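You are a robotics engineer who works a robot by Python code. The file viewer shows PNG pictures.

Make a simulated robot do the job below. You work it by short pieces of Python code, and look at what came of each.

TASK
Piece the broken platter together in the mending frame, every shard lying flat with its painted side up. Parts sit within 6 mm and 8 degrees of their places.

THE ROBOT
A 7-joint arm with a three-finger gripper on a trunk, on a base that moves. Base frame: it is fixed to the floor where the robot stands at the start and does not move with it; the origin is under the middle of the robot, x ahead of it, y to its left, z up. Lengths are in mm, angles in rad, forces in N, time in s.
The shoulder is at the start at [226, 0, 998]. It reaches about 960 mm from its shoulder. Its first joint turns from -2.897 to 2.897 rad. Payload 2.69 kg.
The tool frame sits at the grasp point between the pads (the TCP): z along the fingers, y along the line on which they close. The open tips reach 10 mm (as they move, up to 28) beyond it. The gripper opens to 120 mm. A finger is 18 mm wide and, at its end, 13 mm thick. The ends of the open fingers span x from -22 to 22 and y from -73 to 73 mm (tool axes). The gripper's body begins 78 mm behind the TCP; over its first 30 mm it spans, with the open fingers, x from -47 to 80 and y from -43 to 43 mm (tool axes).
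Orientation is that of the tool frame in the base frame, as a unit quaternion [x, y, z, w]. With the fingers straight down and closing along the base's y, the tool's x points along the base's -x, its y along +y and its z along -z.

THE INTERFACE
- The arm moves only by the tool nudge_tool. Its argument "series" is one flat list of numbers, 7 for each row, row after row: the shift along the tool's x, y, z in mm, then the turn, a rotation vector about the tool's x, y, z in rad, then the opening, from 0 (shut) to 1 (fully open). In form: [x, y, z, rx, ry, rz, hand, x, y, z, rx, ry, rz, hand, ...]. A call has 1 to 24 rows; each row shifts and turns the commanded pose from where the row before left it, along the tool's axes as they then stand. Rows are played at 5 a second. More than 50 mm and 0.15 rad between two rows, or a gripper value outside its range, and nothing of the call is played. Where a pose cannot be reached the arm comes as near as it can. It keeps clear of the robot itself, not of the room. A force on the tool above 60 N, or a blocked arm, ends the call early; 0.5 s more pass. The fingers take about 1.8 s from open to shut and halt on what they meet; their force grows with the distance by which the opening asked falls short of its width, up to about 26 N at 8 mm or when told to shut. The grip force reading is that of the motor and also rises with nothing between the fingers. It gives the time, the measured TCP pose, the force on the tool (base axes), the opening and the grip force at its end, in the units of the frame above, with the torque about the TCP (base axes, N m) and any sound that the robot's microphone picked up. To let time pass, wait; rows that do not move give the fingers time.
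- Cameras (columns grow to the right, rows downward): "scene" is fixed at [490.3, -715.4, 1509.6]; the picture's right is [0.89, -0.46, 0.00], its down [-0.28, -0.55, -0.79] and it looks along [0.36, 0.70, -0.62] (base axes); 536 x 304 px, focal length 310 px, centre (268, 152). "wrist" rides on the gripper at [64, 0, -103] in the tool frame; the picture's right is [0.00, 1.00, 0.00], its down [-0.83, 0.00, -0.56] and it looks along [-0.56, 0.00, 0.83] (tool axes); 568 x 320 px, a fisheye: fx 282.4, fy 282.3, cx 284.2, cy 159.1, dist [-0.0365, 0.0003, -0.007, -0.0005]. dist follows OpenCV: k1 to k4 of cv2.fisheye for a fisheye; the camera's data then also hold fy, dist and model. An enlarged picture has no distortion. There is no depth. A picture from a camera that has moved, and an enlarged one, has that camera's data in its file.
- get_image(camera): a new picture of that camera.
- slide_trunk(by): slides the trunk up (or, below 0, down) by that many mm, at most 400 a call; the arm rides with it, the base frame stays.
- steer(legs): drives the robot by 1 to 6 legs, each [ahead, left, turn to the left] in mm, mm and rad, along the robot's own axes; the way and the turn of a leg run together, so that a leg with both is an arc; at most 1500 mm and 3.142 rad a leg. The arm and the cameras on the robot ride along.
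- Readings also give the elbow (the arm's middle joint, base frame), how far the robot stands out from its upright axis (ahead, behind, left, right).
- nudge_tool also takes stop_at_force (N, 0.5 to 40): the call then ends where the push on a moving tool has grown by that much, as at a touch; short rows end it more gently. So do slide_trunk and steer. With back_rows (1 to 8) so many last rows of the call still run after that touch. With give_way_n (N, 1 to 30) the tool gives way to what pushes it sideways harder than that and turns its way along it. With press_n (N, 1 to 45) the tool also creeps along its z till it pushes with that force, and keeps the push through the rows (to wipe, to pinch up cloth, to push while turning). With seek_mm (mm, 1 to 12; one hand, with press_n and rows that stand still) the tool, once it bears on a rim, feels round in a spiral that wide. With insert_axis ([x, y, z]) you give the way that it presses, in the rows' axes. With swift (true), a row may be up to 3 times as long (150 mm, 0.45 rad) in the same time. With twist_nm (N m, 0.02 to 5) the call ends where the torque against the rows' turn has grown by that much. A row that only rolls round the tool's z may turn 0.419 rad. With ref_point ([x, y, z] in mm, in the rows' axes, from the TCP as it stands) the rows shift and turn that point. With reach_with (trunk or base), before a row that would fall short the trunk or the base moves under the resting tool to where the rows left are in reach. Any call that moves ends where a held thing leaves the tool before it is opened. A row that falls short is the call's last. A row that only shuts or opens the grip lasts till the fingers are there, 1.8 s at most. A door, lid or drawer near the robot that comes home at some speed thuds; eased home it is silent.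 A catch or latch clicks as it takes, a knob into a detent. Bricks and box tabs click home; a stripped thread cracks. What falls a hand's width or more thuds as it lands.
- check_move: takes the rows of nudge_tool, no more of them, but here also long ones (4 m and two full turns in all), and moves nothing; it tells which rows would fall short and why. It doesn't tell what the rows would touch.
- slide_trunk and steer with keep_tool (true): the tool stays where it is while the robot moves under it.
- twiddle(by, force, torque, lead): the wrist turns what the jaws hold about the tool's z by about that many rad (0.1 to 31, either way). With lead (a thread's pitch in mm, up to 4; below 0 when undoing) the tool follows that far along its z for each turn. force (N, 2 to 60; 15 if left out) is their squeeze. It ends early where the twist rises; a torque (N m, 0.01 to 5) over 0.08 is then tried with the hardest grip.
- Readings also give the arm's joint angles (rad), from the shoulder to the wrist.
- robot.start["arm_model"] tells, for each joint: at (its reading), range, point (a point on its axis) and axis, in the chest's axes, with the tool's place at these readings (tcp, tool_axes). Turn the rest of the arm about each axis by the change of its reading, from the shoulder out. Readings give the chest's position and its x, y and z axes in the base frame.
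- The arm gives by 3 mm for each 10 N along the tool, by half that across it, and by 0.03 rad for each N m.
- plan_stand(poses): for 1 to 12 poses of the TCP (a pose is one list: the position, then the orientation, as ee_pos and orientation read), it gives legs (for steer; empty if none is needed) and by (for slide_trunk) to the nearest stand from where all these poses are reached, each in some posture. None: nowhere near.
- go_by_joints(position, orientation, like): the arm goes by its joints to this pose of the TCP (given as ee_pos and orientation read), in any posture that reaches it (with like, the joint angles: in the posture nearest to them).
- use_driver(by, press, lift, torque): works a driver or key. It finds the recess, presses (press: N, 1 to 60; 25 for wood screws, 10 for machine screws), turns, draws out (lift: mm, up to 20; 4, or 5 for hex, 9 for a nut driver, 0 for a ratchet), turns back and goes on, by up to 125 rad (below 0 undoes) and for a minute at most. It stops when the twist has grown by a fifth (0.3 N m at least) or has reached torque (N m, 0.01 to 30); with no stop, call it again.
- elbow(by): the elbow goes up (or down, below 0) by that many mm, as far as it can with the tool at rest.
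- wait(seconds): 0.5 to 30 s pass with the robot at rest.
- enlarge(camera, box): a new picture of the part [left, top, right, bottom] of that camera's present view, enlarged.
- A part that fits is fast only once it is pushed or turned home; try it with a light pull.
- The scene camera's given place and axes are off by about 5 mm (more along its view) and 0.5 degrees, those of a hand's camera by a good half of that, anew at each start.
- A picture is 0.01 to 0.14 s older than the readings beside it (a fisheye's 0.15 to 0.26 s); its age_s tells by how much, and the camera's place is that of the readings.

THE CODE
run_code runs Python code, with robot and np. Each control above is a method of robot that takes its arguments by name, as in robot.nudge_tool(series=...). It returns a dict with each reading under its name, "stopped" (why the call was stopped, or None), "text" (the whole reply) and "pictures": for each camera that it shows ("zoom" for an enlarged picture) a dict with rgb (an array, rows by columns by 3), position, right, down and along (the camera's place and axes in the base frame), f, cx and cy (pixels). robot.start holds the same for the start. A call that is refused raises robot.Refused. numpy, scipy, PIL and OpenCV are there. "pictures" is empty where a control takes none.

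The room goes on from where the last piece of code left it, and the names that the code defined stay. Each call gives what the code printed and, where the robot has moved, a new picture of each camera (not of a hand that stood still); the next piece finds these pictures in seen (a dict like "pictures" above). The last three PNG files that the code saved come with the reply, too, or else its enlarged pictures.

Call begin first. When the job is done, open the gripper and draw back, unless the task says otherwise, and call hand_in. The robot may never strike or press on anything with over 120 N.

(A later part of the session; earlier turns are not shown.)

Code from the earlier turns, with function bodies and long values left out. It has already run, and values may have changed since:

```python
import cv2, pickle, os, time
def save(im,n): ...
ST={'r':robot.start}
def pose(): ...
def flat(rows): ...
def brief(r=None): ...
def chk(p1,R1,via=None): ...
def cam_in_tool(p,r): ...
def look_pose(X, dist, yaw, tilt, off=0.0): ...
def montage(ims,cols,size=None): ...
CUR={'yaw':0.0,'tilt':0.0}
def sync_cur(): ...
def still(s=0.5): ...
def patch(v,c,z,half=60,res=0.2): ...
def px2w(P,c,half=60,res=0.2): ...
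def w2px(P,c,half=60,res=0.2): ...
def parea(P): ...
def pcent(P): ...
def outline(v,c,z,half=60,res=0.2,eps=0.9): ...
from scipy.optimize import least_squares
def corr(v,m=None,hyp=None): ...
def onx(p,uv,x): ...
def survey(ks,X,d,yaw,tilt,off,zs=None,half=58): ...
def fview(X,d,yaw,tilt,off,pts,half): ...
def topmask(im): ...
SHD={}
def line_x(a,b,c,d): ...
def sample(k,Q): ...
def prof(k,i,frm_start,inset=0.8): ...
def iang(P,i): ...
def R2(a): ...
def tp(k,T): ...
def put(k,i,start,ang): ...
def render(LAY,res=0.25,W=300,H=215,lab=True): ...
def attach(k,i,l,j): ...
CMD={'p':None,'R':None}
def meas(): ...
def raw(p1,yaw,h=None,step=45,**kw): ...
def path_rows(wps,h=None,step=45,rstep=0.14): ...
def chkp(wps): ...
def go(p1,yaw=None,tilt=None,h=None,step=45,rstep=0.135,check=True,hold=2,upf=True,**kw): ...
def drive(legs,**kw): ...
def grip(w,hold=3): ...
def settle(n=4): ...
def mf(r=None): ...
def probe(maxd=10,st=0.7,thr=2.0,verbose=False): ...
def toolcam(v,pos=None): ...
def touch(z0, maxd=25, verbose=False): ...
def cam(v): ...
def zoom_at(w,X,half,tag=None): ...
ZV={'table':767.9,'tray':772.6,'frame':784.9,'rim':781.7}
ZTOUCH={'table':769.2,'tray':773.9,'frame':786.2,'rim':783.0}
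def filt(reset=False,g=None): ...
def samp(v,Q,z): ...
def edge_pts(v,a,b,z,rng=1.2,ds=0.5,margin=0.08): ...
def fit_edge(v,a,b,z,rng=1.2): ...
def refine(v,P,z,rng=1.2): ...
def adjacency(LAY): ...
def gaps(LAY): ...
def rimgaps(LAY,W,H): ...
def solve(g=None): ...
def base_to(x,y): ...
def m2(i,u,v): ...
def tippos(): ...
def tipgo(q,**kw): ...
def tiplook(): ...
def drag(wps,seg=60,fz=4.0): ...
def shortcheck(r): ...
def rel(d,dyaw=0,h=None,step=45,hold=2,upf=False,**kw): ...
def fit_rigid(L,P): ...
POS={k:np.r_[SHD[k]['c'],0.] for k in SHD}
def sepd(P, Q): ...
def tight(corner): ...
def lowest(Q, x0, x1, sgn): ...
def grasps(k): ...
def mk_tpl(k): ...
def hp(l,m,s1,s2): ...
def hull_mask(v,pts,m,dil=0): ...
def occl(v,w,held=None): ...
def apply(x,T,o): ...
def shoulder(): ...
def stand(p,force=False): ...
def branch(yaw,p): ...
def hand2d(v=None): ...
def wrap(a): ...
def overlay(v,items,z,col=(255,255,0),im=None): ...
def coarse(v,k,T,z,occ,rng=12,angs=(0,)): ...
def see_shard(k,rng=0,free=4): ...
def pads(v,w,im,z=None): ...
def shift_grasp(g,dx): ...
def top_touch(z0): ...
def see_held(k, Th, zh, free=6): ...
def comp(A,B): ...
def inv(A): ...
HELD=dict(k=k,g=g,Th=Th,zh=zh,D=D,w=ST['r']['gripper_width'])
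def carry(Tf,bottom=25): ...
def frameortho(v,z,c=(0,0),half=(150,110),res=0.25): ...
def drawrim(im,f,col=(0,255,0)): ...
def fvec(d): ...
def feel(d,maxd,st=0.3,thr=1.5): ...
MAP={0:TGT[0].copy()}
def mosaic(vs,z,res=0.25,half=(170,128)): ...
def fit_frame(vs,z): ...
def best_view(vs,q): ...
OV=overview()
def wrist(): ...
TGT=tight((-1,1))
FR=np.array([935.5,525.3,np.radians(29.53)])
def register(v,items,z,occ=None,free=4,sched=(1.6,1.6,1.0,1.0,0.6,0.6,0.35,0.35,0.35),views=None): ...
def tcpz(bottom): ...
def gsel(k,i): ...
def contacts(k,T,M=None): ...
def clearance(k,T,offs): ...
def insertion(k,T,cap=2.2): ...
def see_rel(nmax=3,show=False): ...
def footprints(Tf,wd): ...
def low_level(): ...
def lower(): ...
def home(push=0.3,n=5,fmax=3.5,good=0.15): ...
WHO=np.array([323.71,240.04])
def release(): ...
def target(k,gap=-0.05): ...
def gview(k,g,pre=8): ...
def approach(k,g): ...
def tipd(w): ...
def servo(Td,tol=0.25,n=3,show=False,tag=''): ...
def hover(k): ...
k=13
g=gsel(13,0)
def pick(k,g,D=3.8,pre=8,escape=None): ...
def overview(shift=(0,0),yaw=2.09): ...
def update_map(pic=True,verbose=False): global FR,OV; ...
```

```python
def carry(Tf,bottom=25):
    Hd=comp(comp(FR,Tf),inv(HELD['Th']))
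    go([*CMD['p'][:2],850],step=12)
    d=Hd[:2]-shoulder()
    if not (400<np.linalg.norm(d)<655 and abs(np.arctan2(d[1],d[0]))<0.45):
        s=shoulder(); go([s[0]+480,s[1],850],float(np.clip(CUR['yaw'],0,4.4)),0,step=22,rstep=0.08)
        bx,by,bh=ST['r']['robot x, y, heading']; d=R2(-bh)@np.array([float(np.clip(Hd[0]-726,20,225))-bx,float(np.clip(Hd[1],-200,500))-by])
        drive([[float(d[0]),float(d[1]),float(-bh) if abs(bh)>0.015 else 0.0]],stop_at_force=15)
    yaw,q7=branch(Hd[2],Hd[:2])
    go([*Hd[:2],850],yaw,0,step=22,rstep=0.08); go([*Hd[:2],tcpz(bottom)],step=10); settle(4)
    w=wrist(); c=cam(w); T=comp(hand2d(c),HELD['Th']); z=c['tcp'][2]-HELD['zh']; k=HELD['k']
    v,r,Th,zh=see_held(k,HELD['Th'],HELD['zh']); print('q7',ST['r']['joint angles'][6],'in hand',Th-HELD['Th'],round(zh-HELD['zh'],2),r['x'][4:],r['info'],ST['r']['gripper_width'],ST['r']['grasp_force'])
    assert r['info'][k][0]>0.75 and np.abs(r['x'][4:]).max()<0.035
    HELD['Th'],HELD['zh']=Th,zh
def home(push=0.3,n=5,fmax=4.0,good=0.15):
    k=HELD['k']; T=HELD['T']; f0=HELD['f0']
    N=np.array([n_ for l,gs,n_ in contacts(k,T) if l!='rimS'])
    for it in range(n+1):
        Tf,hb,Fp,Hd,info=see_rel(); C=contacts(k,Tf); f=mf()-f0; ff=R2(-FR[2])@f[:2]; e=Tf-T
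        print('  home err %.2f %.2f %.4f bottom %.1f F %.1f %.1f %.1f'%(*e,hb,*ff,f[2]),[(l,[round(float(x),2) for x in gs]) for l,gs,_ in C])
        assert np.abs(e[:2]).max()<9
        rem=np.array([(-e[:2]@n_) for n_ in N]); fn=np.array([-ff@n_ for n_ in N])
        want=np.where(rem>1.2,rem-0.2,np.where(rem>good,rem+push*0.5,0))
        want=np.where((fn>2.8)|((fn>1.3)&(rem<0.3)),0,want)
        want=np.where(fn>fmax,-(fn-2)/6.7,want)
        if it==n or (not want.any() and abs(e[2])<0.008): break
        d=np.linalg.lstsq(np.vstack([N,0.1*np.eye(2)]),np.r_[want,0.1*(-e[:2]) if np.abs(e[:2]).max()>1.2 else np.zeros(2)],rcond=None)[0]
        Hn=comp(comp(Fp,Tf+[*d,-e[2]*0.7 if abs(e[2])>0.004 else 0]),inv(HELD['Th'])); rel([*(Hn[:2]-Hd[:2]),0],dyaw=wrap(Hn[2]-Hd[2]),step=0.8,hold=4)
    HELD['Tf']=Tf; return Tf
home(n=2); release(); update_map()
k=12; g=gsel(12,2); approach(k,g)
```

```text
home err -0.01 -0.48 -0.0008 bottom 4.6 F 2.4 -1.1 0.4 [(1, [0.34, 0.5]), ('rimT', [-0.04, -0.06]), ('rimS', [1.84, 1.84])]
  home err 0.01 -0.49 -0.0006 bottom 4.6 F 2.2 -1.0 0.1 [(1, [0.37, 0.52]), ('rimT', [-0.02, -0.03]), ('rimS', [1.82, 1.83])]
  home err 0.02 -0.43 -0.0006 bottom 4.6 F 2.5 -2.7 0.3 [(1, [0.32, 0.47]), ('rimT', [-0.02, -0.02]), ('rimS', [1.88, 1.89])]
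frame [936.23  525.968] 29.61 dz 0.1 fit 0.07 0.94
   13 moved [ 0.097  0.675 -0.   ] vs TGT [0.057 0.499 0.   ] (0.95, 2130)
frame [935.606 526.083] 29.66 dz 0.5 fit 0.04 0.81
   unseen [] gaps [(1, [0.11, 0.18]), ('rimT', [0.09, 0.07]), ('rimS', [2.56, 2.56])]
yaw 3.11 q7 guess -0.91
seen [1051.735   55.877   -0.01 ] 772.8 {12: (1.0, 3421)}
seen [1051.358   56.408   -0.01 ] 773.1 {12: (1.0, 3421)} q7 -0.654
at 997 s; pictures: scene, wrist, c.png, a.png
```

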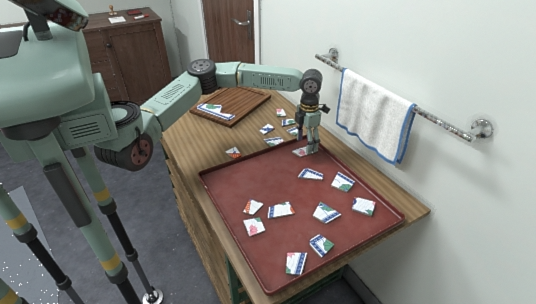

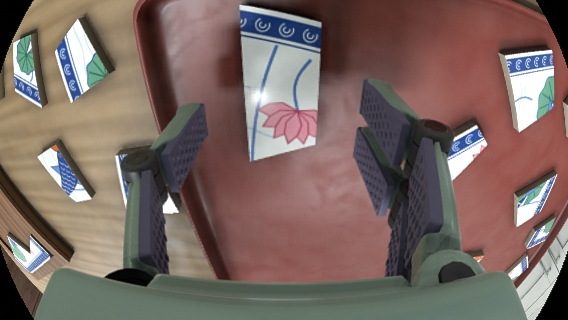

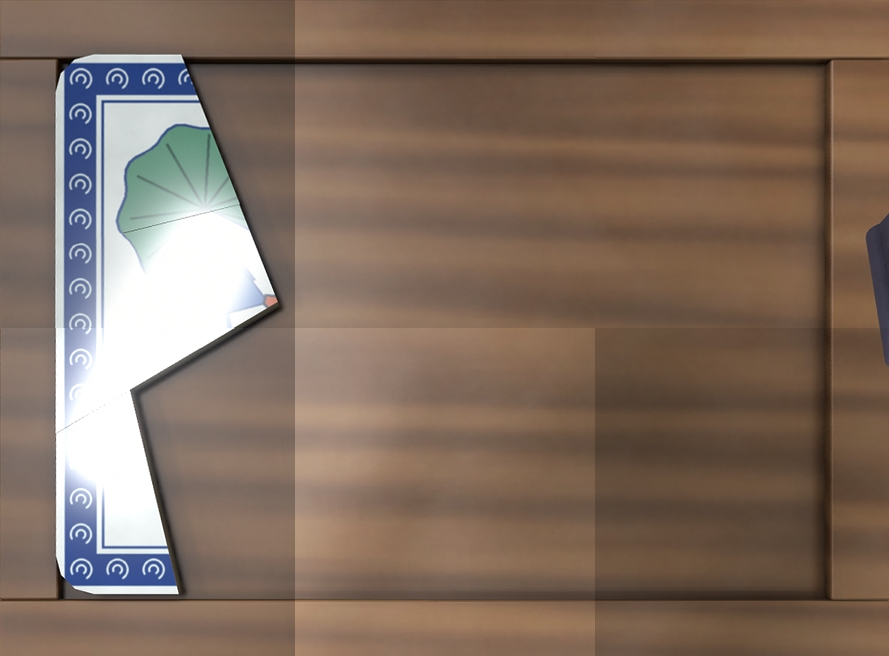

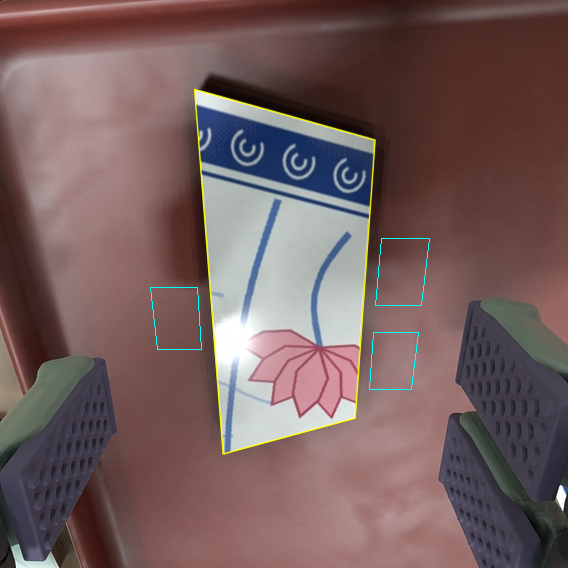

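```python
def home(push=0.3,n=4,fmax=4.0,good=0.15):
    k=HELD['k']; T=HELD['T']; f0=HELD['f0']
    N=np.array([n_ for l,gs,n_ in contacts(k,T) if l!='rimS'])
    for it in range(n+1):
        Tf,hb,Fp,Hd,info=see_rel(); C=contacts(k,Tf); f=mf()-f0; ff=R2(-FR[2])@f[:2]; e=Tf-T
        print('  home err %.2f %.2f %.4f bottom %.1f F %.1f %.1f %.1f'%(*e,hb,*ff,f[2]),[(l,[round(float(x),2) for x in gs]) for l,gs,_ in C])
        assert np.abs(e[:2]).max()<9
        rem=np.array([(-e[:2]@n_) for n_ in N]); fn=np.array([-ff@n_ for n_ in N])
        want=np.where(rem>1.2,rem-0.2,np.where(rem>good,rem+push*0.5,0))
        want=np.where((fn>2.5)|((fn>1.3)&(rem<0.5)),0,want)
        want=np.where(fn>fmax,-(fn-2)/6.7,want)
        if it==n or (not want.any() and abs(e[2])<0.008): break
        d=np.linalg.lstsq(np.vstack([N,0.1*np.eye(2)]),np.r_[want,0.1*(-e[:2]) if np.abs(e[:2]).max()>1.2 else np.zeros(2)],rcond=None)[0]
        Hn=comp(comp(Fp,Tf+[*d,-e[2]*0.7 if abs(e[2])>0.004 else 0]),inv(HELD['Th'])); rel([*(Hn[:2]-Hd[:2]),0],dyaw=wrap(Hn[2]-Hd[2]),step=0.8,hold=4)
    HELD['Tf']=Tf; assert np.abs(e[:2]).max()<1.2 and abs(e[2])<0.02,'not home'
    return Tf
def place(k): hover(k); lower(); home(); release(); update_map()
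pick(k,g); place(k)
k=15; g=gsel(15,1); approach(k,g)
```

```text
top 774.40 vis-touch 1.79 err [-0.525  0.616 -0.007]
width 42.0 (planned 42.4) force 12.4
held [ 0.17  -0.297 -0.006] slip [-0.098 -0.004  0.   ] 5.91 zh 32.61 tilt [ 0.    -0.001] {12: (0.99, 3264)}
depth -3.01
Traceback (most recent call last):
  File "code65", line 19, in <module>
    pick(k,g); place(k)
    ~~~~^^^^^
  File "code63", line 23, in pick
    assert abs(zh-zh1)<0.7 and np.abs(r['x'][4:]).max()<0.03 and np.abs(Th-Th1).max()<0.5
           ^^^^^^^^^^^^^^^^^^^^^^^^^^^^^^^^^^^^^^^^^^^^^^^^^^^^^^^^^^^^^^^^^^^^^^^^^^^^^^
AssertionError
at 1025 s; pictures: scene, wrist, a.png
```

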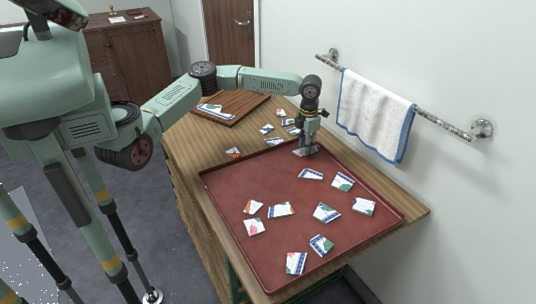

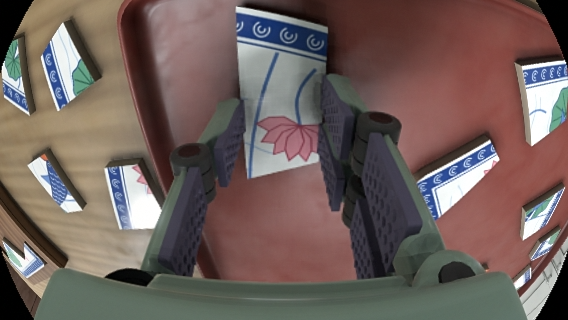

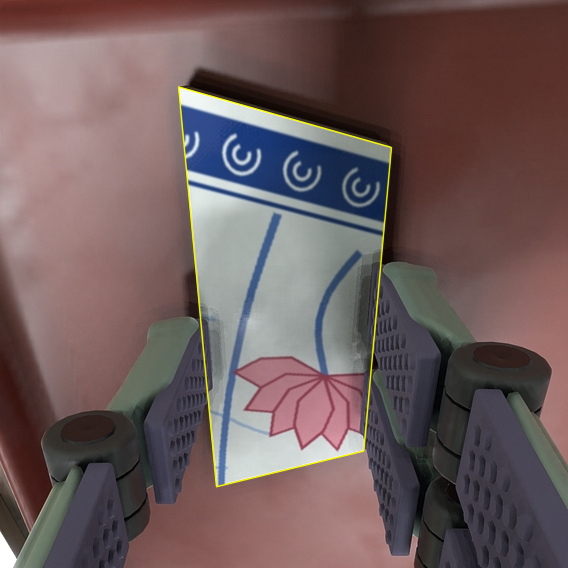

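```python
def pick(k,g,ov=2.7,pre=8,escape=None,sq=4.2):
    # ov: overlap of the visible pad with the shard's side
    T=POS[k]; p=T[:2]+R2(T[2])@g['o']; zv=ZV[SHD[k]['on']]; zh_want=tipd(g['w'])-ov; voff=1.6
    grip(g['w']+pre,5); rel([*(p-CMD['p'][:2]),zv+zh_want+7.5-CMD['p'][2]],dyaw=wrap(T[2]+g['psi']-hand2d()[2]),step=6)
    Th0=np.r_[-R2(-g['psi'])@g['o'],-g['psi']]
    v,r,Th,zh=see_held(k,Th0,zh_want+7.5,4); print('err',Th-Th0,'zh-want %.2f'%(zh-zh_want))
    assert np.abs((Th-Th0)[:2]).max()<2.5 and abs(zh-zh_want-7.5)<2.5
    if np.abs((Th-Th0)[:2]).max()>0.6: rel([*(R2(CUR['yaw'])@(Th-Th0)[:2]),0])
    f0=mf(rel([0,0,0],hold=4))
    for it in range(4):
        rel([0,0,(zh_want-zh)*(1 if it==0 else 0.9)],step=1.5,hold=4); df=mf()-f0
        if np.linalg.norm(df)>2: rel([0,0,8]); raise RuntimeError('finger landed on something %s'%df)
        v,r,Th,zh=see_held(k,Th0,zh_want,4)
        if -0.45<zh-zh_want<0.25: break
    grip(g['w']-sq,7); wd=ST['r']['gripper_width']; print('zh-want %.2f width %.1f (planned %.1f) force %.1f'%(zh-zh_want,wd,g['w'],ST['r']['grasp_force']))
    v,r,Th1,zh1=see_held(k,Th0,zh)
    rel([0,0,2],step=1)
    if escape is not None: rel([*escape,0],step=3)
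    rel([0,0,4],step=2,hold=3); still(2)
    v,r,Th,zh=see_held(k,Th1,zh1); print('held',Th-Th0,'slip',Th-Th1,round(zh-zh1,2),'zh %.2f'%zh,'tilt',r['x'][4:],r['info'])
    save(overlay(v,r['T'],r['z']),'a.png')
    HELD.update(k=k,g=g,Th=Th,zh=zh,w=wd,voff=voff,D=tipd(wd)-(zh-voff)); print('depth %.2f'%HELD['D'])
    assert abs(zh-zh1)<0.7 and np.abs(r['x'][4:]).max()<0.03 and np.abs(Th-Th1).max()<0.5
brief(); grip(g['w']+20,5); rel([0,0,10]); v,r=see_shard(k); POS[k]=r['T'][k]
pick(k,g)
for d in (30,-30): rel([0,d,0],step=30,hold=1)
for d in (25,-25): rel([0,0,d],step=25,hold=1)
v,r,Th,zh=see_held(k,HELD['Th'],HELD['zh']); print('after shake',Th-HELD['Th'],zh-HELD['zh'],r['x'][4:]); brief()
```

```text
pos [1044.4, 55.0, 805.0] F [-0.1, 0.0, 0.1] w 37.8 gf 0.1 q [-0.707, 1.717, 1.634, 1.408, 1.421, 1.534, -0.672] base [225.0, 57.9, 0.0] stopped None
err [ 0.388  0.294 -0.006] zh-want 7.73
zh-want 0.00 width 42.3 (planned 42.4) force 11.7
held [ 0.301 -0.285 -0.006] slip [0.036 0.01  0.   ] 0.02 zh 25.26 tilt [-0.001 -0.001] {12: (1.0, 3359)}
depth 4.25
after shake [ 0.056  0.137 -0.   ] 0.02051312317587417 [-0.004 -0.007]
pos [1044.6, 55.7, 804.3] F [0.0, 0.6, -0.2] w 42.3 gf 11.5 q [-0.707, 1.717, 1.637, 1.407, 1.414, 1.531, -0.665] base [225.0, 57.9, 0.0] stopped None
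at 1046 s; pictures: scene, wrist, a.png
```

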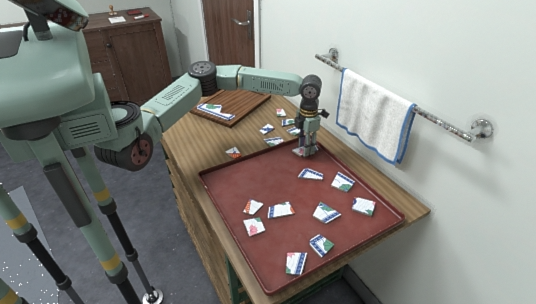

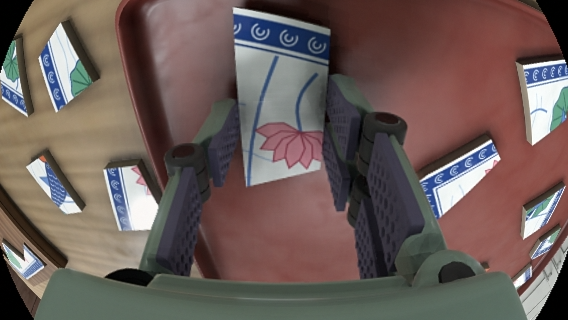

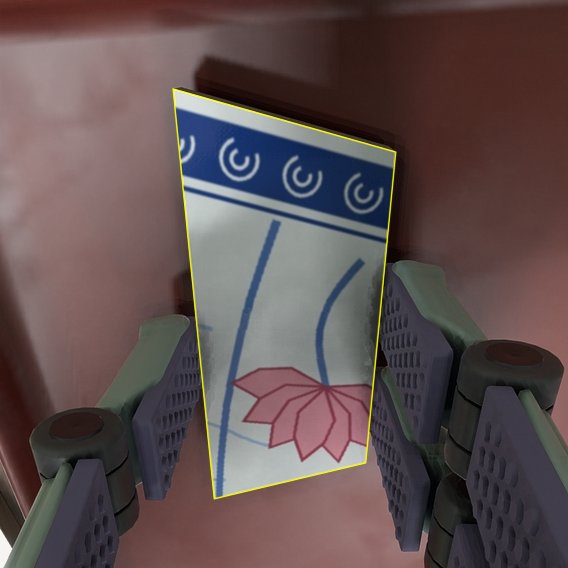

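```python
place(k)
k=15; g=gsel(15,1); approach(k,g)
```

```text
target-TGT [-0.1    0.519 -0.001] offset [ 4.25 -0.25] clear 2.31 [(13, array([ 0.05, -0.06])), (1, array([0.16, 0.14])), (7, array([-0.07, -0.07])), ('rimS', array([2.62, 2.65]))]
q7 -0.075 in hand [ 0.145  0.032 -0.   ] 0.06 [-0.007  0.004] {12: (0.99, 3359)} 42.3 11.3
  hover err -0.25 -0.11 0.0039  bottom 15.55 (cmd 15.07) {13: (0.9, 790), 7: (0.92, 1145), 0: (0.99, 3209)}
  low err 0.24 -0.74 0.0042  bottom 11.21 (cmd 11.00) {13: (0.93, 744), 7: (0.99, 1249), 1: (0.98, 934)}
  low err -0.28 0.07 0.0035  bottom 10.84 (cmd 11.04) {13: (0.93, 771), 7: (1.0, 1228), 1: (0.98, 921)}
  lowering, expect contact at 4.3: [(5.5, 0.2), (5.0, -0.3), (4.5, -0.0), (4.0, 2.6)] [0.24 0.21 2.56]
  home err 4.43 -0.24 0.0042 bottom 6.0 F -0.3 0.2 0.1 [(13, [4.14, 4.35]), (1, [2.68, 2.53]), (7, [2.33, 2.27]), ('rimS', [2.33, 2.55])]
  home err -0.01 -0.42 -0.0037 bottom 6.0 F 1.0 -0.2 0.2 [(13, [0.08, -0.31]), (1, [0.48, 0.57]), (7, [0.36, 0.41]), ('rimS', [2.25, 2.11])]
  home err -0.03 -0.17 -0.0028 bottom 5.8 F 1.8 -2.2 0.3 [(13, [0.08, -0.24]), (1, [0.26, 0.32]), (7, [0.11, 0.15]), ('rimS', [2.49, 2.4])]
frame [936.32  526.463] 29.54 dz -0.0 fit 0.06 0.94
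   12 moved [ 0.193 -0.038  0.004] vs TGT [0.061 0.315 0.001] (0.99, 3421)
frame [936.016 526.365] 29.58 dz 0.2 fit 0.04 0.82
   unseen [] gaps [(13, [0.16, 0.35]), (1, [0.34, 0.3]), (7, [0.32, 0.3]), ('rimS', [2.41, 2.48])]
yaw 1.71 q7 guess 0.05
seen [973.733 170.587  -0.   ] 766.5 {15: (1.0, 2504)}
seen [974.151 171.127  -0.001] 766.7 {15: (1.0, 2504)} q7 0.445
at 1105 s; pictures: scene, wrist, c.png, a.png
```

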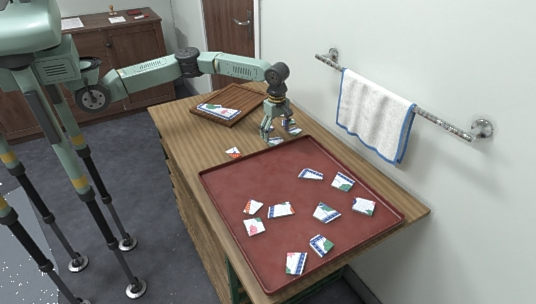

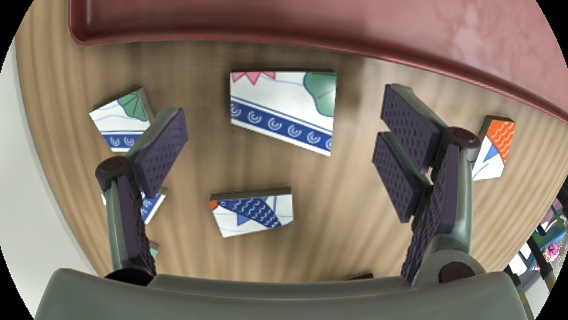

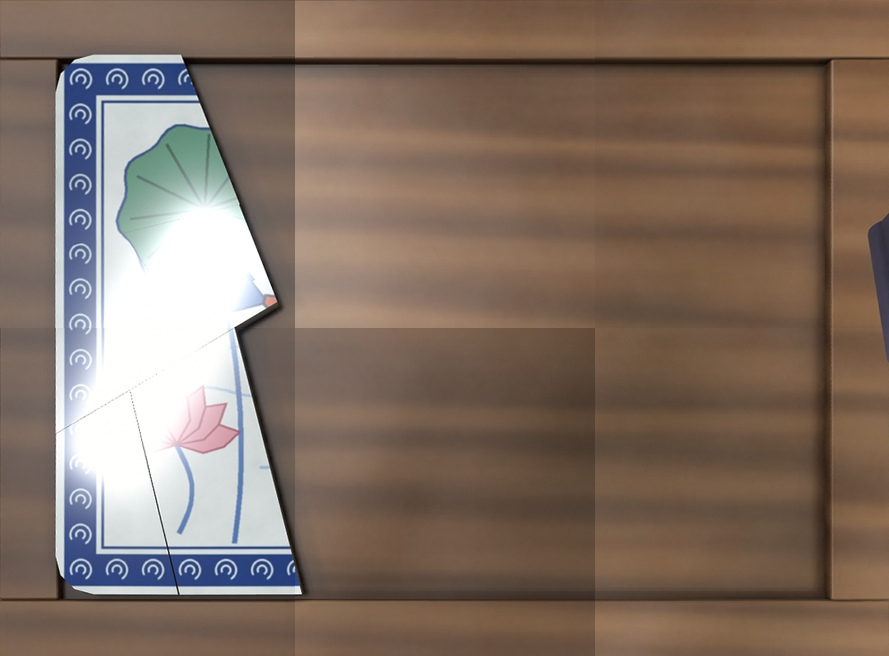

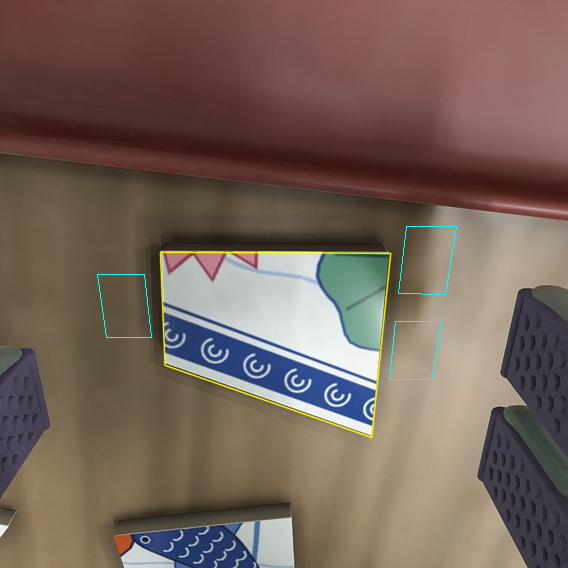

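```python
def target(k,gap=-0.05,rimgap=0.5):
    def f(T):
        r=[]
        for l,gs,n in contacts(k,T):
            g0=rimgap if l in ('rimT','rimS') else gap
            for g_ in gs: r.append((g_-g0)*(3 if g_<g0 else (0 if l=='rimS' else 1)))
        return np.r_[r,(T[:2]-TGT[k][:2])*0.05,(T[2]-TGT[k][2])*50]
    return least_squares(f,TGT[k]).x
def lower():
    lv=low_level(); f0=mf(rel([0,0,0],hold=8)); HELD['f0']=f0
    rel([0,0,tcpz(11)-CMD['p'][2]],step=1.5); servo(HELD['Tin'],max(0.3,min(0.7,HELD['cl']*0.3)),3,False,'low')
    log=[]
    while True:
        b=CMD['p'][2]-tcpz(0); st=1.0 if b>lv+2.2 else 0.5
        f=mf(rel([0,0,-st],hold=5))-f0; b-=st; log.append((round(float(b),1),round(float(f[2]),1)))
        if f[2]>1.7 or b<lv-2.5: break
    print('  lowering, expect contact at %.1f:'%lv,log[-4:],f)
    if b>lv+1.0:
        rel([0,0,tcpz(12)-CMD['p'][2]],step=1.5); raise RuntimeError('blocked early')
    rel([0,0,max(0,f[2])*0.3+0.7],hold=4); HELD['lv']=lv
def seat(k,d,maxd=2.5,fz=4.0,flim=3.2,at=None):
    q=comp(FR,MAP[k])[:2] if at is None else comp(FR,np.r_[at,0])[:2]
    if CMD['p'][2]<820: rel([0,0,820-CMD['p'][2]],step=3)
    if np.linalg.norm(q-CMD['p'][:2])>40 or abs(CUR['tilt'])>0.02: go([*q,850],None,0,h=8/120); settle(2)
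    grip(8,6); rel([*(q-CMD['p'][:2]),0]); rel([0,0,786.2+3+tipd(8)-CMD['p'][2]],step=5)
    f0=mf(rel([0,0,0],hold=6)); L=probe(7,0.5,fz-0.5); z1=L[-1][0]+L[-1][1]*0.3-tipd(8)
    d=np.array(d,float); u=fvec(d/np.linalg.norm(d)); log=[]
    for i in range(int(maxd/0.5)):
        f=mf(rel(u*0.5,hold=5))-f0; log.append((round(float(-f@u),1),round(float(f[2]),1)))
        if -f@u>flim: break
    print('  seat top %.1f'%z1,log)
    rel(-u*max(0,-f@u-0.5)/6.7+[0,0,0]); rel([0,0,6],step=1.5)
def release(seatdir=None):
    k=HELD['k']; grip(HELD['w']+5,5); rel([0,0,8],step=2)
    MAP[k]=HELD['Tf'].copy(); SHD[k]['on']='frame'; HELD['k']=None
    if seatdir is not None: seat(k,seatdir)
    rel([0,0,45],upf=True)
def place(k,seatdir=None): hover(k); lower(); home(); release(seatdir); update_map()
g=shift_grasp(g,2); pick(k,g,2.8); place(k,(-0.6,0.8))
k=17; g=gsel(17,1); approach(k,g)
```

```text
err [ 0.402 -0.294  0.006] zh-want 8.82
zh-want -0.78 width 62.4 (planned 62.1) force 12.2
held [ 0.77  -0.248  0.007] slip [-0.057 -0.044 -0.   ] 0.04 zh 23.60 tilt [-0.002 -0.004] {15: (0.99, 2453)}
depth 5.01
target-TGT [ 0.07  -0.538  0.001] offset [ 3.25 -1.75] clear 2.24 [(0, array([-0.07,  0.09])), ('rimT', array([0.49, 0.59]))]
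q7 0.035 in hand [ 0.008  0.03  -0.   ] -0.01 [-0.    -0.004] {15: (0.99, 2453)} 62.4 12.0
  hover err 1.82 -0.91 -0.0048  bottom 15.12 (cmd 14.74) {7: (0.96, 1238), 1: (0.99, 2092)}
  hover err -0.37 -0.41 -0.0049  bottom 14.56 (cmd 14.75) {7: (0.95, 1257), 1: (0.99, 2092)}
  low err -0.19 -0.35 -0.0044  bottom 10.33 (cmd 10.98) {7: (0.96, 1235), 1: (0.99, 2092)}
  lowering, expect contact at 5.0: [(5.0, -0.0), (4.5, 1.5), (4.0, 1.2), (3.5, 3.0)] [0.82 0.31 3.  ]
  home err 2.50 -1.88 -0.0061 bottom 4.6 F -0.1 0.1 0.3 [(0, [1.47, 1.97]), ('rimT', [2.54, 2.23])]
  home err 0.56 -0.65 0.0042 bottom 5.3 F 0.5 0.1 -0.2 [(0, [0.31, 0.23]), ('rimT', [1.02, 1.4])]
  home err 0.00 0.18 0.0033 bottom 4.9 F -0.2 0.4 -0.1 [(0, [0.07, 0.04]), ('rimT', [0.22, 0.54])]
  seat top 786.2 [(0.0, 4.6), (2.1, 4.2), (2.8, 4.4), (2.9, 4.5), (2.9, 4.3)]
frame [936.55  526.711] 29.67 dz 0.3 fit 0.05 0.94
   15 moved [-0.334  0.56  -0.005] vs TGT [-0.264  0.199 -0.001] (1.0, 2430)
frame [936.446 526.311] 29.65 dz 0.2 fit 0.05 0.80
   unseen [] gaps [(0, [-0.24, 0.01]), ('rimT', [-0.19, -0.22])]
yaw 2.72 q7 guess -0.52
seen [1105.188  352.608    0.001] 768.2 {17: (0.96, 1813)}
seen [1104.902  352.701    0.001] 767.5 {17: (0.97, 1813)} q7 -0.072
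at 1207 s; pictures: scene, wrist, c.png, a.png
```

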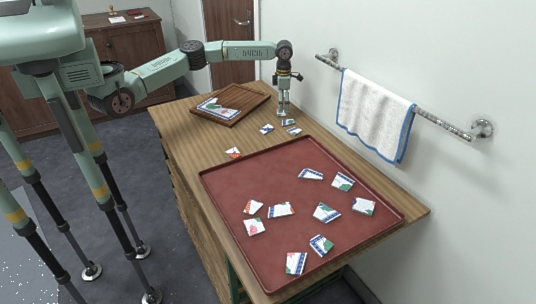

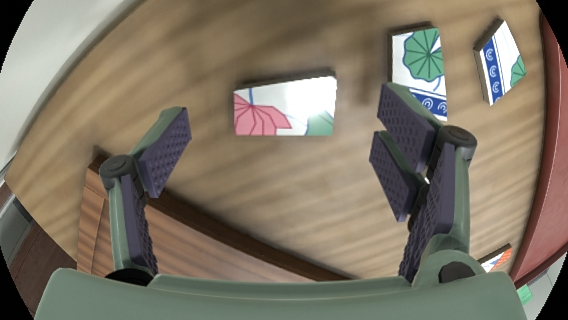

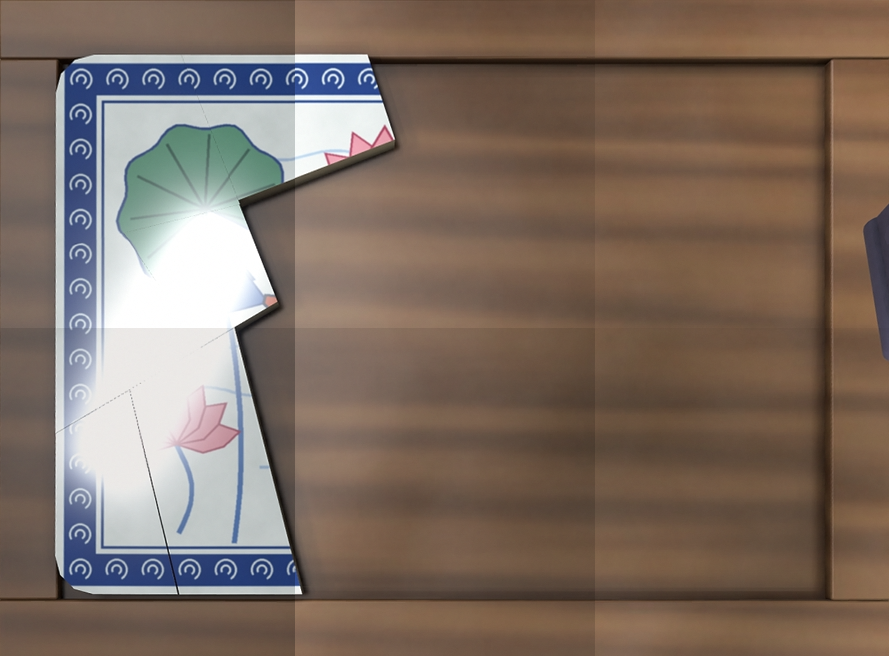

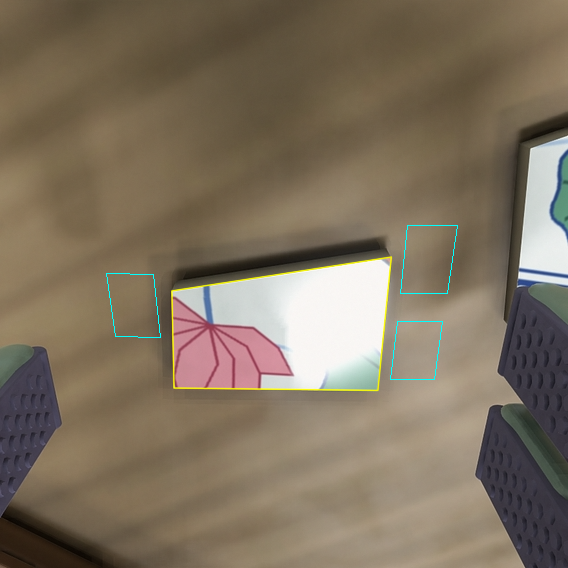

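```python
pick(k,g,2.7); place(k,(-0.85,0.5))
k=2; g=gsel(2,1); approach(k,g)
```

```text
err [-1.164  0.278 -0.003] zh-want 8.45
zh-want 0.21 width 59.7 (planned 59.5) force 10.9
held [ 0.479 -0.208 -0.001] slip [0.027 0.027 0.   ] -0.11 zh 23.94 tilt [-0.002 -0.002] {17: (0.98, 1768)}
depth 5.08
target-TGT [-0.711  0.236 -0.001] offset [ 3.5  -1.25] clear 2.31 [(15, array([-0.04, -0.05])), (7, array([ 0.03, -0.06]))]
q7 0.136 in hand [ 0.081 -0.121 -0.   ] 0.19 [-0.     0.002] {17: (0.98, 1772)} 59.7 10.5
  hover err 1.48 0.37 0.0071  bottom 15.01 (cmd 14.60) {15: (0.99, 2016), 12: (0.98, 2472), 1: (0.99, 1120)}
  hover err 0.67 -0.28 -0.0019  bottom 15.99 (cmd 14.64) {15: (1.0, 1999), 12: (0.99, 2403), 1: (0.99, 1115)}
  low err 0.81 -0.31 -0.0026  bottom 11.86 (cmd 11.03) {15: (1.0, 2164), 12: (0.99, 2437), 1: (0.99, 1115)}
  low err -0.45 0.30 -0.0015  bottom 11.55 (cmd 10.98) {15: (0.99, 2119), 12: (0.98, 2375), 1: (0.99, 1127)}
  lowering, expect contact at 5.1: [(4.5, 0.2), (4.0, 0.5), (3.5, 0.1), (3.0, 1.9)] [0.03 0.34 1.93]
  home err 3.33 -0.89 -0.0021 bottom 5.4 F 0.0 0.1 0.2 [(15, [1.93, 2.04]), (7, [2.76, 2.75])]
  home err 0.56 -0.16 -0.0017 bottom 5.1 F -0.5 0.1 0.0 [(15, [0.26, 0.35]), (7, [0.45, 0.43])]
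  home err 0.33 -0.05 -0.0009 bottom 5.1 F 3.1 -0.6 -0.2 [(15, [0.1, 0.14]), (7, [0.3, 0.25])]
  seat top 785.7 [(2.4, 4.5), (2.3, 4.5), (2.2, 4.4), (2.5, 4.6), (2.4, 4.8)]
frame [935.076 525.124] 29.60 dz -0.2 fit 0.07 0.94
   17 moved [ 0.092  0.08  -0.006] vs TGT [-0.287  0.269 -0.008] (0.98, 1813)
frame [935.433 525.919] 29.61 dz -0.1 fit 0.06 0.81
   unseen [] gaps [(15, [-0.01, 0.33]), (7, [0.51, 0.66])]
yaw 2.32 q7 guess -0.1
seen [ 747.291 -108.46    -0.007] 771.9 {2: (0.96, 1879)}
seen [ 747.176 -108.126   -0.007] 771.7 {2: (0.96, 1879)} q7 -0.047
at 1310 s; pictures: scene, wrist, c.png, a.png
```

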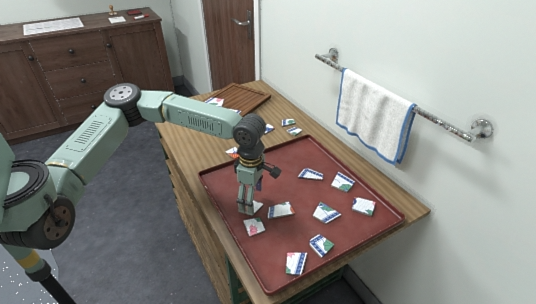

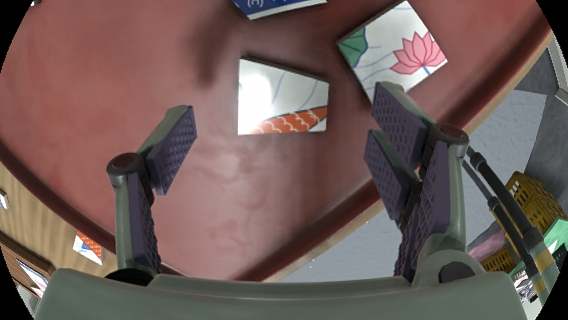

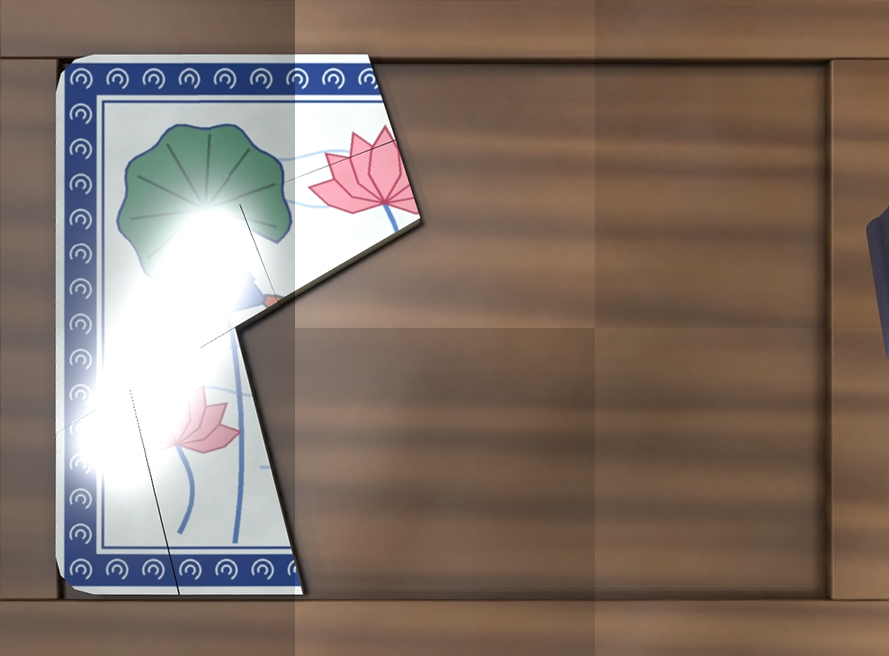

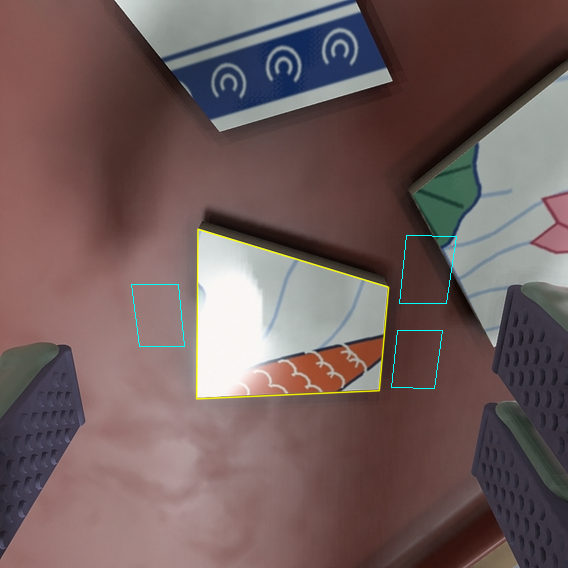

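```python
def slide_shard(k,d,fz=4.0):
    zt=ZTOUCH[SHD[k]['on']]; q=POS[k][:2]
    rel([0,0,zt+20+28-CMD['p'][2]]); grip(4,8); rel([*(q-CMD['p'][:2]),0],step=10); rel([0,0,zt+3.5+tipd(4)-CMD['p'][2]],step=4)
    L=probe(8,0.6,fz-0.5); r=rel([*d,0],step=3,hold=3); print(L[-1],mf()); rel([0,0,10],step=2); POS[k]=POS[k]+[*d,0]
slide_shard(2,(10,17)); approach(k,g)
```

```text
(797.96, 4.56) [-0.25 -1.29  4.34]
yaw 2.32 q7 guess -0.07
seen [756.551 -92.334  -0.008] 772.2 {2: (0.95, 1879)}
seen [756.14  -92.078  -0.008] 772.6 {2: (0.97, 1879)} q7 0.005
at 1341 s; pictures: scene, wrist, a.png
```

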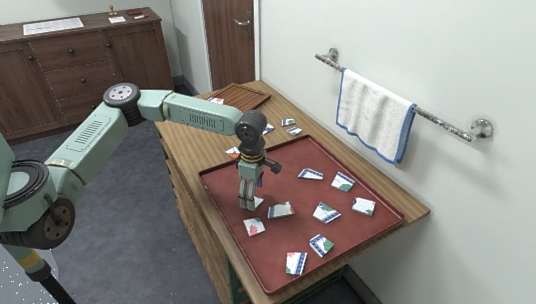

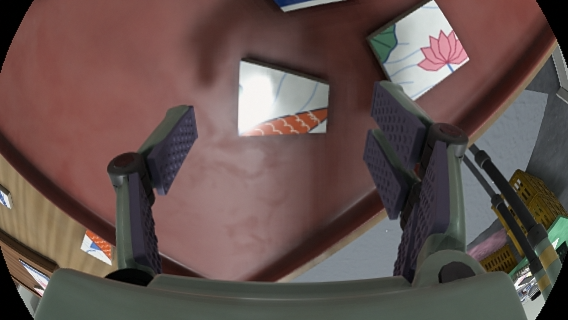

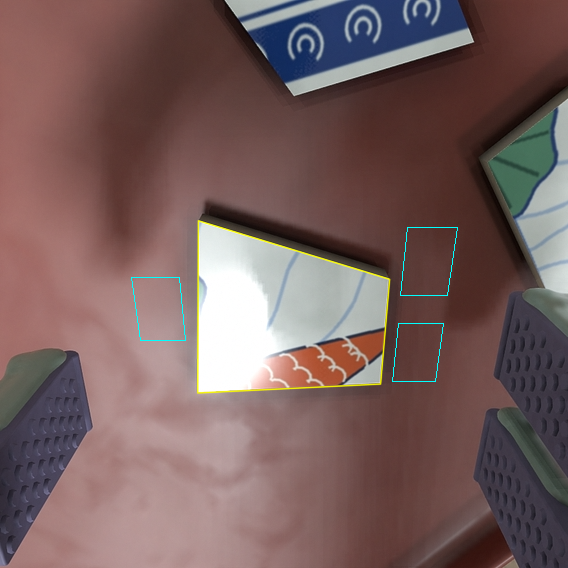

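```python
pick(k,g,2.7); place(k,(-0.7,0.7))
k=5; g=gsel(5,3); approach(k,g)
```

```text
err [-0.78  -0.071  0.   ] zh-want 7.56
zh-want 0.01 width 52.6 (planned 53.1) force 10.1
held [-0.122 -0.34  -0.006] slip [-0.002 -0.064  0.   ] 0.06 zh 25.30 tilt [-0.002 -0.   ] {2: (0.96, 1843)}
depth 4.07
target-TGT [-0.092  0.669  0.001] offset [ 2.75 -1.25] clear 2.31 [(12, array([-0.05, -0.04])), (17, array([0.06, 0.14])), (7, array([-0.08, -0.05]))]
q7 1.208 in hand [-0.153  0.016  0.001] 0.03 [-0.003 -0.002] {2: (0.98, 1839)} 52.6 10.3
  hover err -0.54 0.46 -0.0024  bottom 15.45 (cmd 15.34) {12: (0.99, 3421), 1: (0.97, 1957), 0: (1.0, 2836)}
  low err -0.48 0.50 -0.0025  bottom 11.29 (cmd 11.05) {12: (0.99, 3420), 1: (0.97, 1968), 0: (1.0, 2841)}
  lowering, expect contact at 4.1: [(4.6, -0.1), (4.1, 0.8), (3.6, 1.2), (3.1, 3.1)] [0.38 0.12 3.13]
  home err 2.40 -0.91 -0.0020 bottom 4.8 F 0.1 0.3 -0.4 [(12, [2.09, 2.0]), (17, [2.09, 2.16]), (7, [1.94, 1.93])]
  home err 0.50 -0.37 -0.0029 bottom 4.2 F 0.1 0.6 0.2 [(12, [0.41, 0.28]), (17, [0.68, 0.74]), (7, [0.51, 0.48])]
  home err -0.06 0.07 0.0019 bottom 4.2 F 2.5 -0.6 0.2 [(12, [-0.13, -0.02]), (17, [-0.07, 0.04]), (7, [-0.18, -0.12])]
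  seat top 786.6 [(2.5, 4.6), (2.2, 4.7), (2.6, 4.8), (2.7, 5.2), (2.8, 5.0)]
frame [935.661 525.518] 29.57 dz -0.0 fit 0.07 0.95
   12 moved [-0.494 -0.187 -0.002] vs TGT [-0.261  0.141 -0.001] (0.99, 3421)
   2 moved [-0.133 -0.137 -0.005] vs TGT [-0.281  0.603 -0.002] (1.0, 1879)
frame [935.6   526.771] 29.68 dz -0.2 fit 0.05 0.77
   unseen [] gaps [(12, [0.25, 0.21]), (17, [0.01, 0.06]), (7, [-0.05, -0.07])]
yaw -0.49 q7 guess 2.42
seen [ 765.333 -334.381   -0.012] 772.7 {5: (0.99, 2497)}
seen [ 765.559 -334.182   -0.01 ] 773.1 {5: (0.99, 2497)} q7 2.487
at 1456 s; pictures: scene, wrist, c.png, a.png
```

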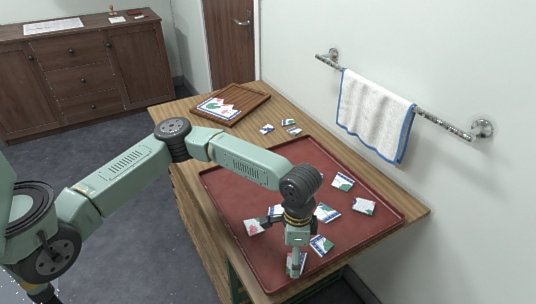

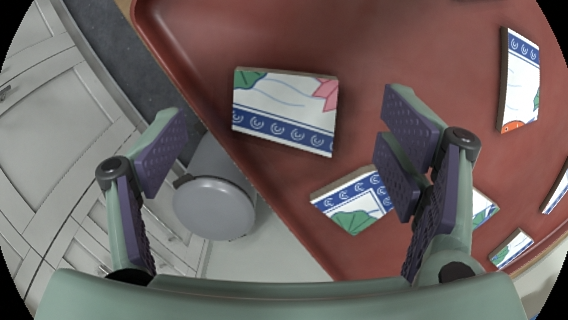

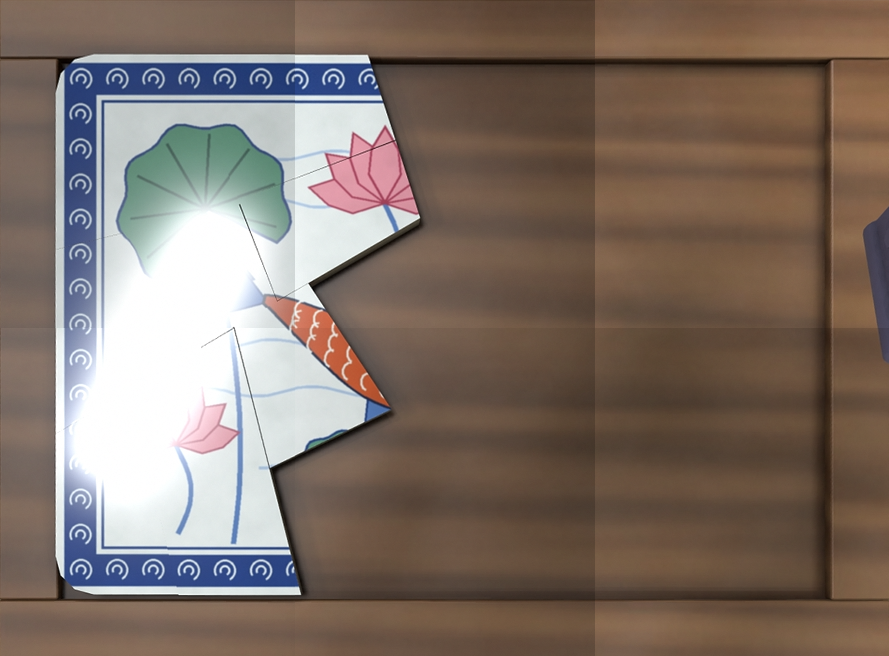

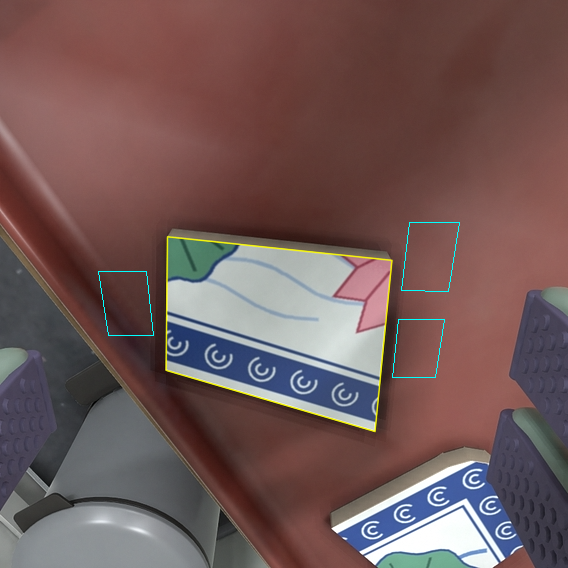

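```python
slide_shard(5,(-5,22)); approach(k,g); os.replace('a.png','b.png')
pick(k,g,2.7); place(k,(-0.6,0.8))
k=14; g=gsel(14,0); approach(k,g)
```

```text
(798.56, 4.66) [ 0.3  -1.28  4.22]
yaw -0.49 q7 guess 2.46
seen [ 760.56  -312.841   -0.01 ] 773.0 {5: (0.99, 2497)}
seen [ 760.432 -312.964   -0.009] 772.3 {5: (0.99, 2497)} q7 2.501
err [ 0.043 -0.088 -0.004] zh-want 7.20
zh-want 0.32 width 61.6 (planned 61.6) force 12.4
held [-0.011 -0.279 -0.004] slip [0.001 0.006 0.   ] 0.0 zh 24.87 tilt [ 0.001 -0.001] {5: (0.99, 2463)}
depth 3.87
target-TGT [-0.121 -0.461  0.   ] offset [ 3.   -1.75] clear 2.24 [(15, array([ 0.02, -0.04])), (17, array([-0.08,  0.12])), ('rimT', array([0.54, 0.5 ]))]
q7 0.059 in hand [0.059 0.089 0.001] -0.02 [-0.004 -0.003] {5: (0.99, 2462)} 61.6 12.4
  hover err 1.49 0.47 -0.0021  bottom 16.01 (cmd 15.15) {2: (0.99, 1765), 17: (0.91, 730), 7: (0.96, 1415)}
  hover err 0.31 -0.18 -0.0011  bottom 15.78 (cmd 15.11) {2: (0.99, 1777), 17: (0.93, 683), 7: (0.96, 1415)}
  low err 0.47 -0.27 -0.0017  bottom 12.07 (cmd 11.01) {2: (0.99, 1790), 17: (0.94, 667), 7: (0.96, 1415)}
  lowering, expect contact at 3.9: [(3.5, 0.2), (3.0, 1.2), (2.5, 1.4), (2.0, 3.4)] [ 0.94 -0.26  3.37]
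  home err 3.37 -1.65 0.0042 bottom 4.5 F -0.3 -0.2 0.3 [(15, [2.58, 2.65]), (17, [2.65, 2.94]), ('rimT', [2.07, 2.3])]
  home err -0.02 -0.06 0.0029 bottom 3.8 F 0.2 -0.2 0.3 [(15, [-0.12, -0.09]), (17, [-0.12, 0.14]), ('rimT', [0.52, 0.67])]
  seat top 785.6 [(0.1, 4.2), (0.2, 4.7), (2.2, 4.4), (2.3, 4.1), (2.6, 4.6)]
frame [936.744 526.675] 29.67 dz 0.1 fit 0.07 0.94
   5 moved [-0.131  0.555 -0.01 ] vs TGT [-0.275  0.029 -0.007] (1.0, 2497)
frame [936.499 527.102] 29.60 dz 0.1 fit 0.05 0.80
   unseen [] gaps [(15, [0.35, 0.04]), (17, [0.09, 0.11]), ('rimT', [0.26, -0.27])]
yaw 0.22 q7 guess 1.97
seen [800.581 175.805   0.003] 767.4 {14: (0.99, 1974)}
seen [800.493 175.47    0.002] 767.9 {14: (0.99, 1974)} q7 2.012
at 1612 s; pictures: scene, wrist, b.png, c.png, a.png
```

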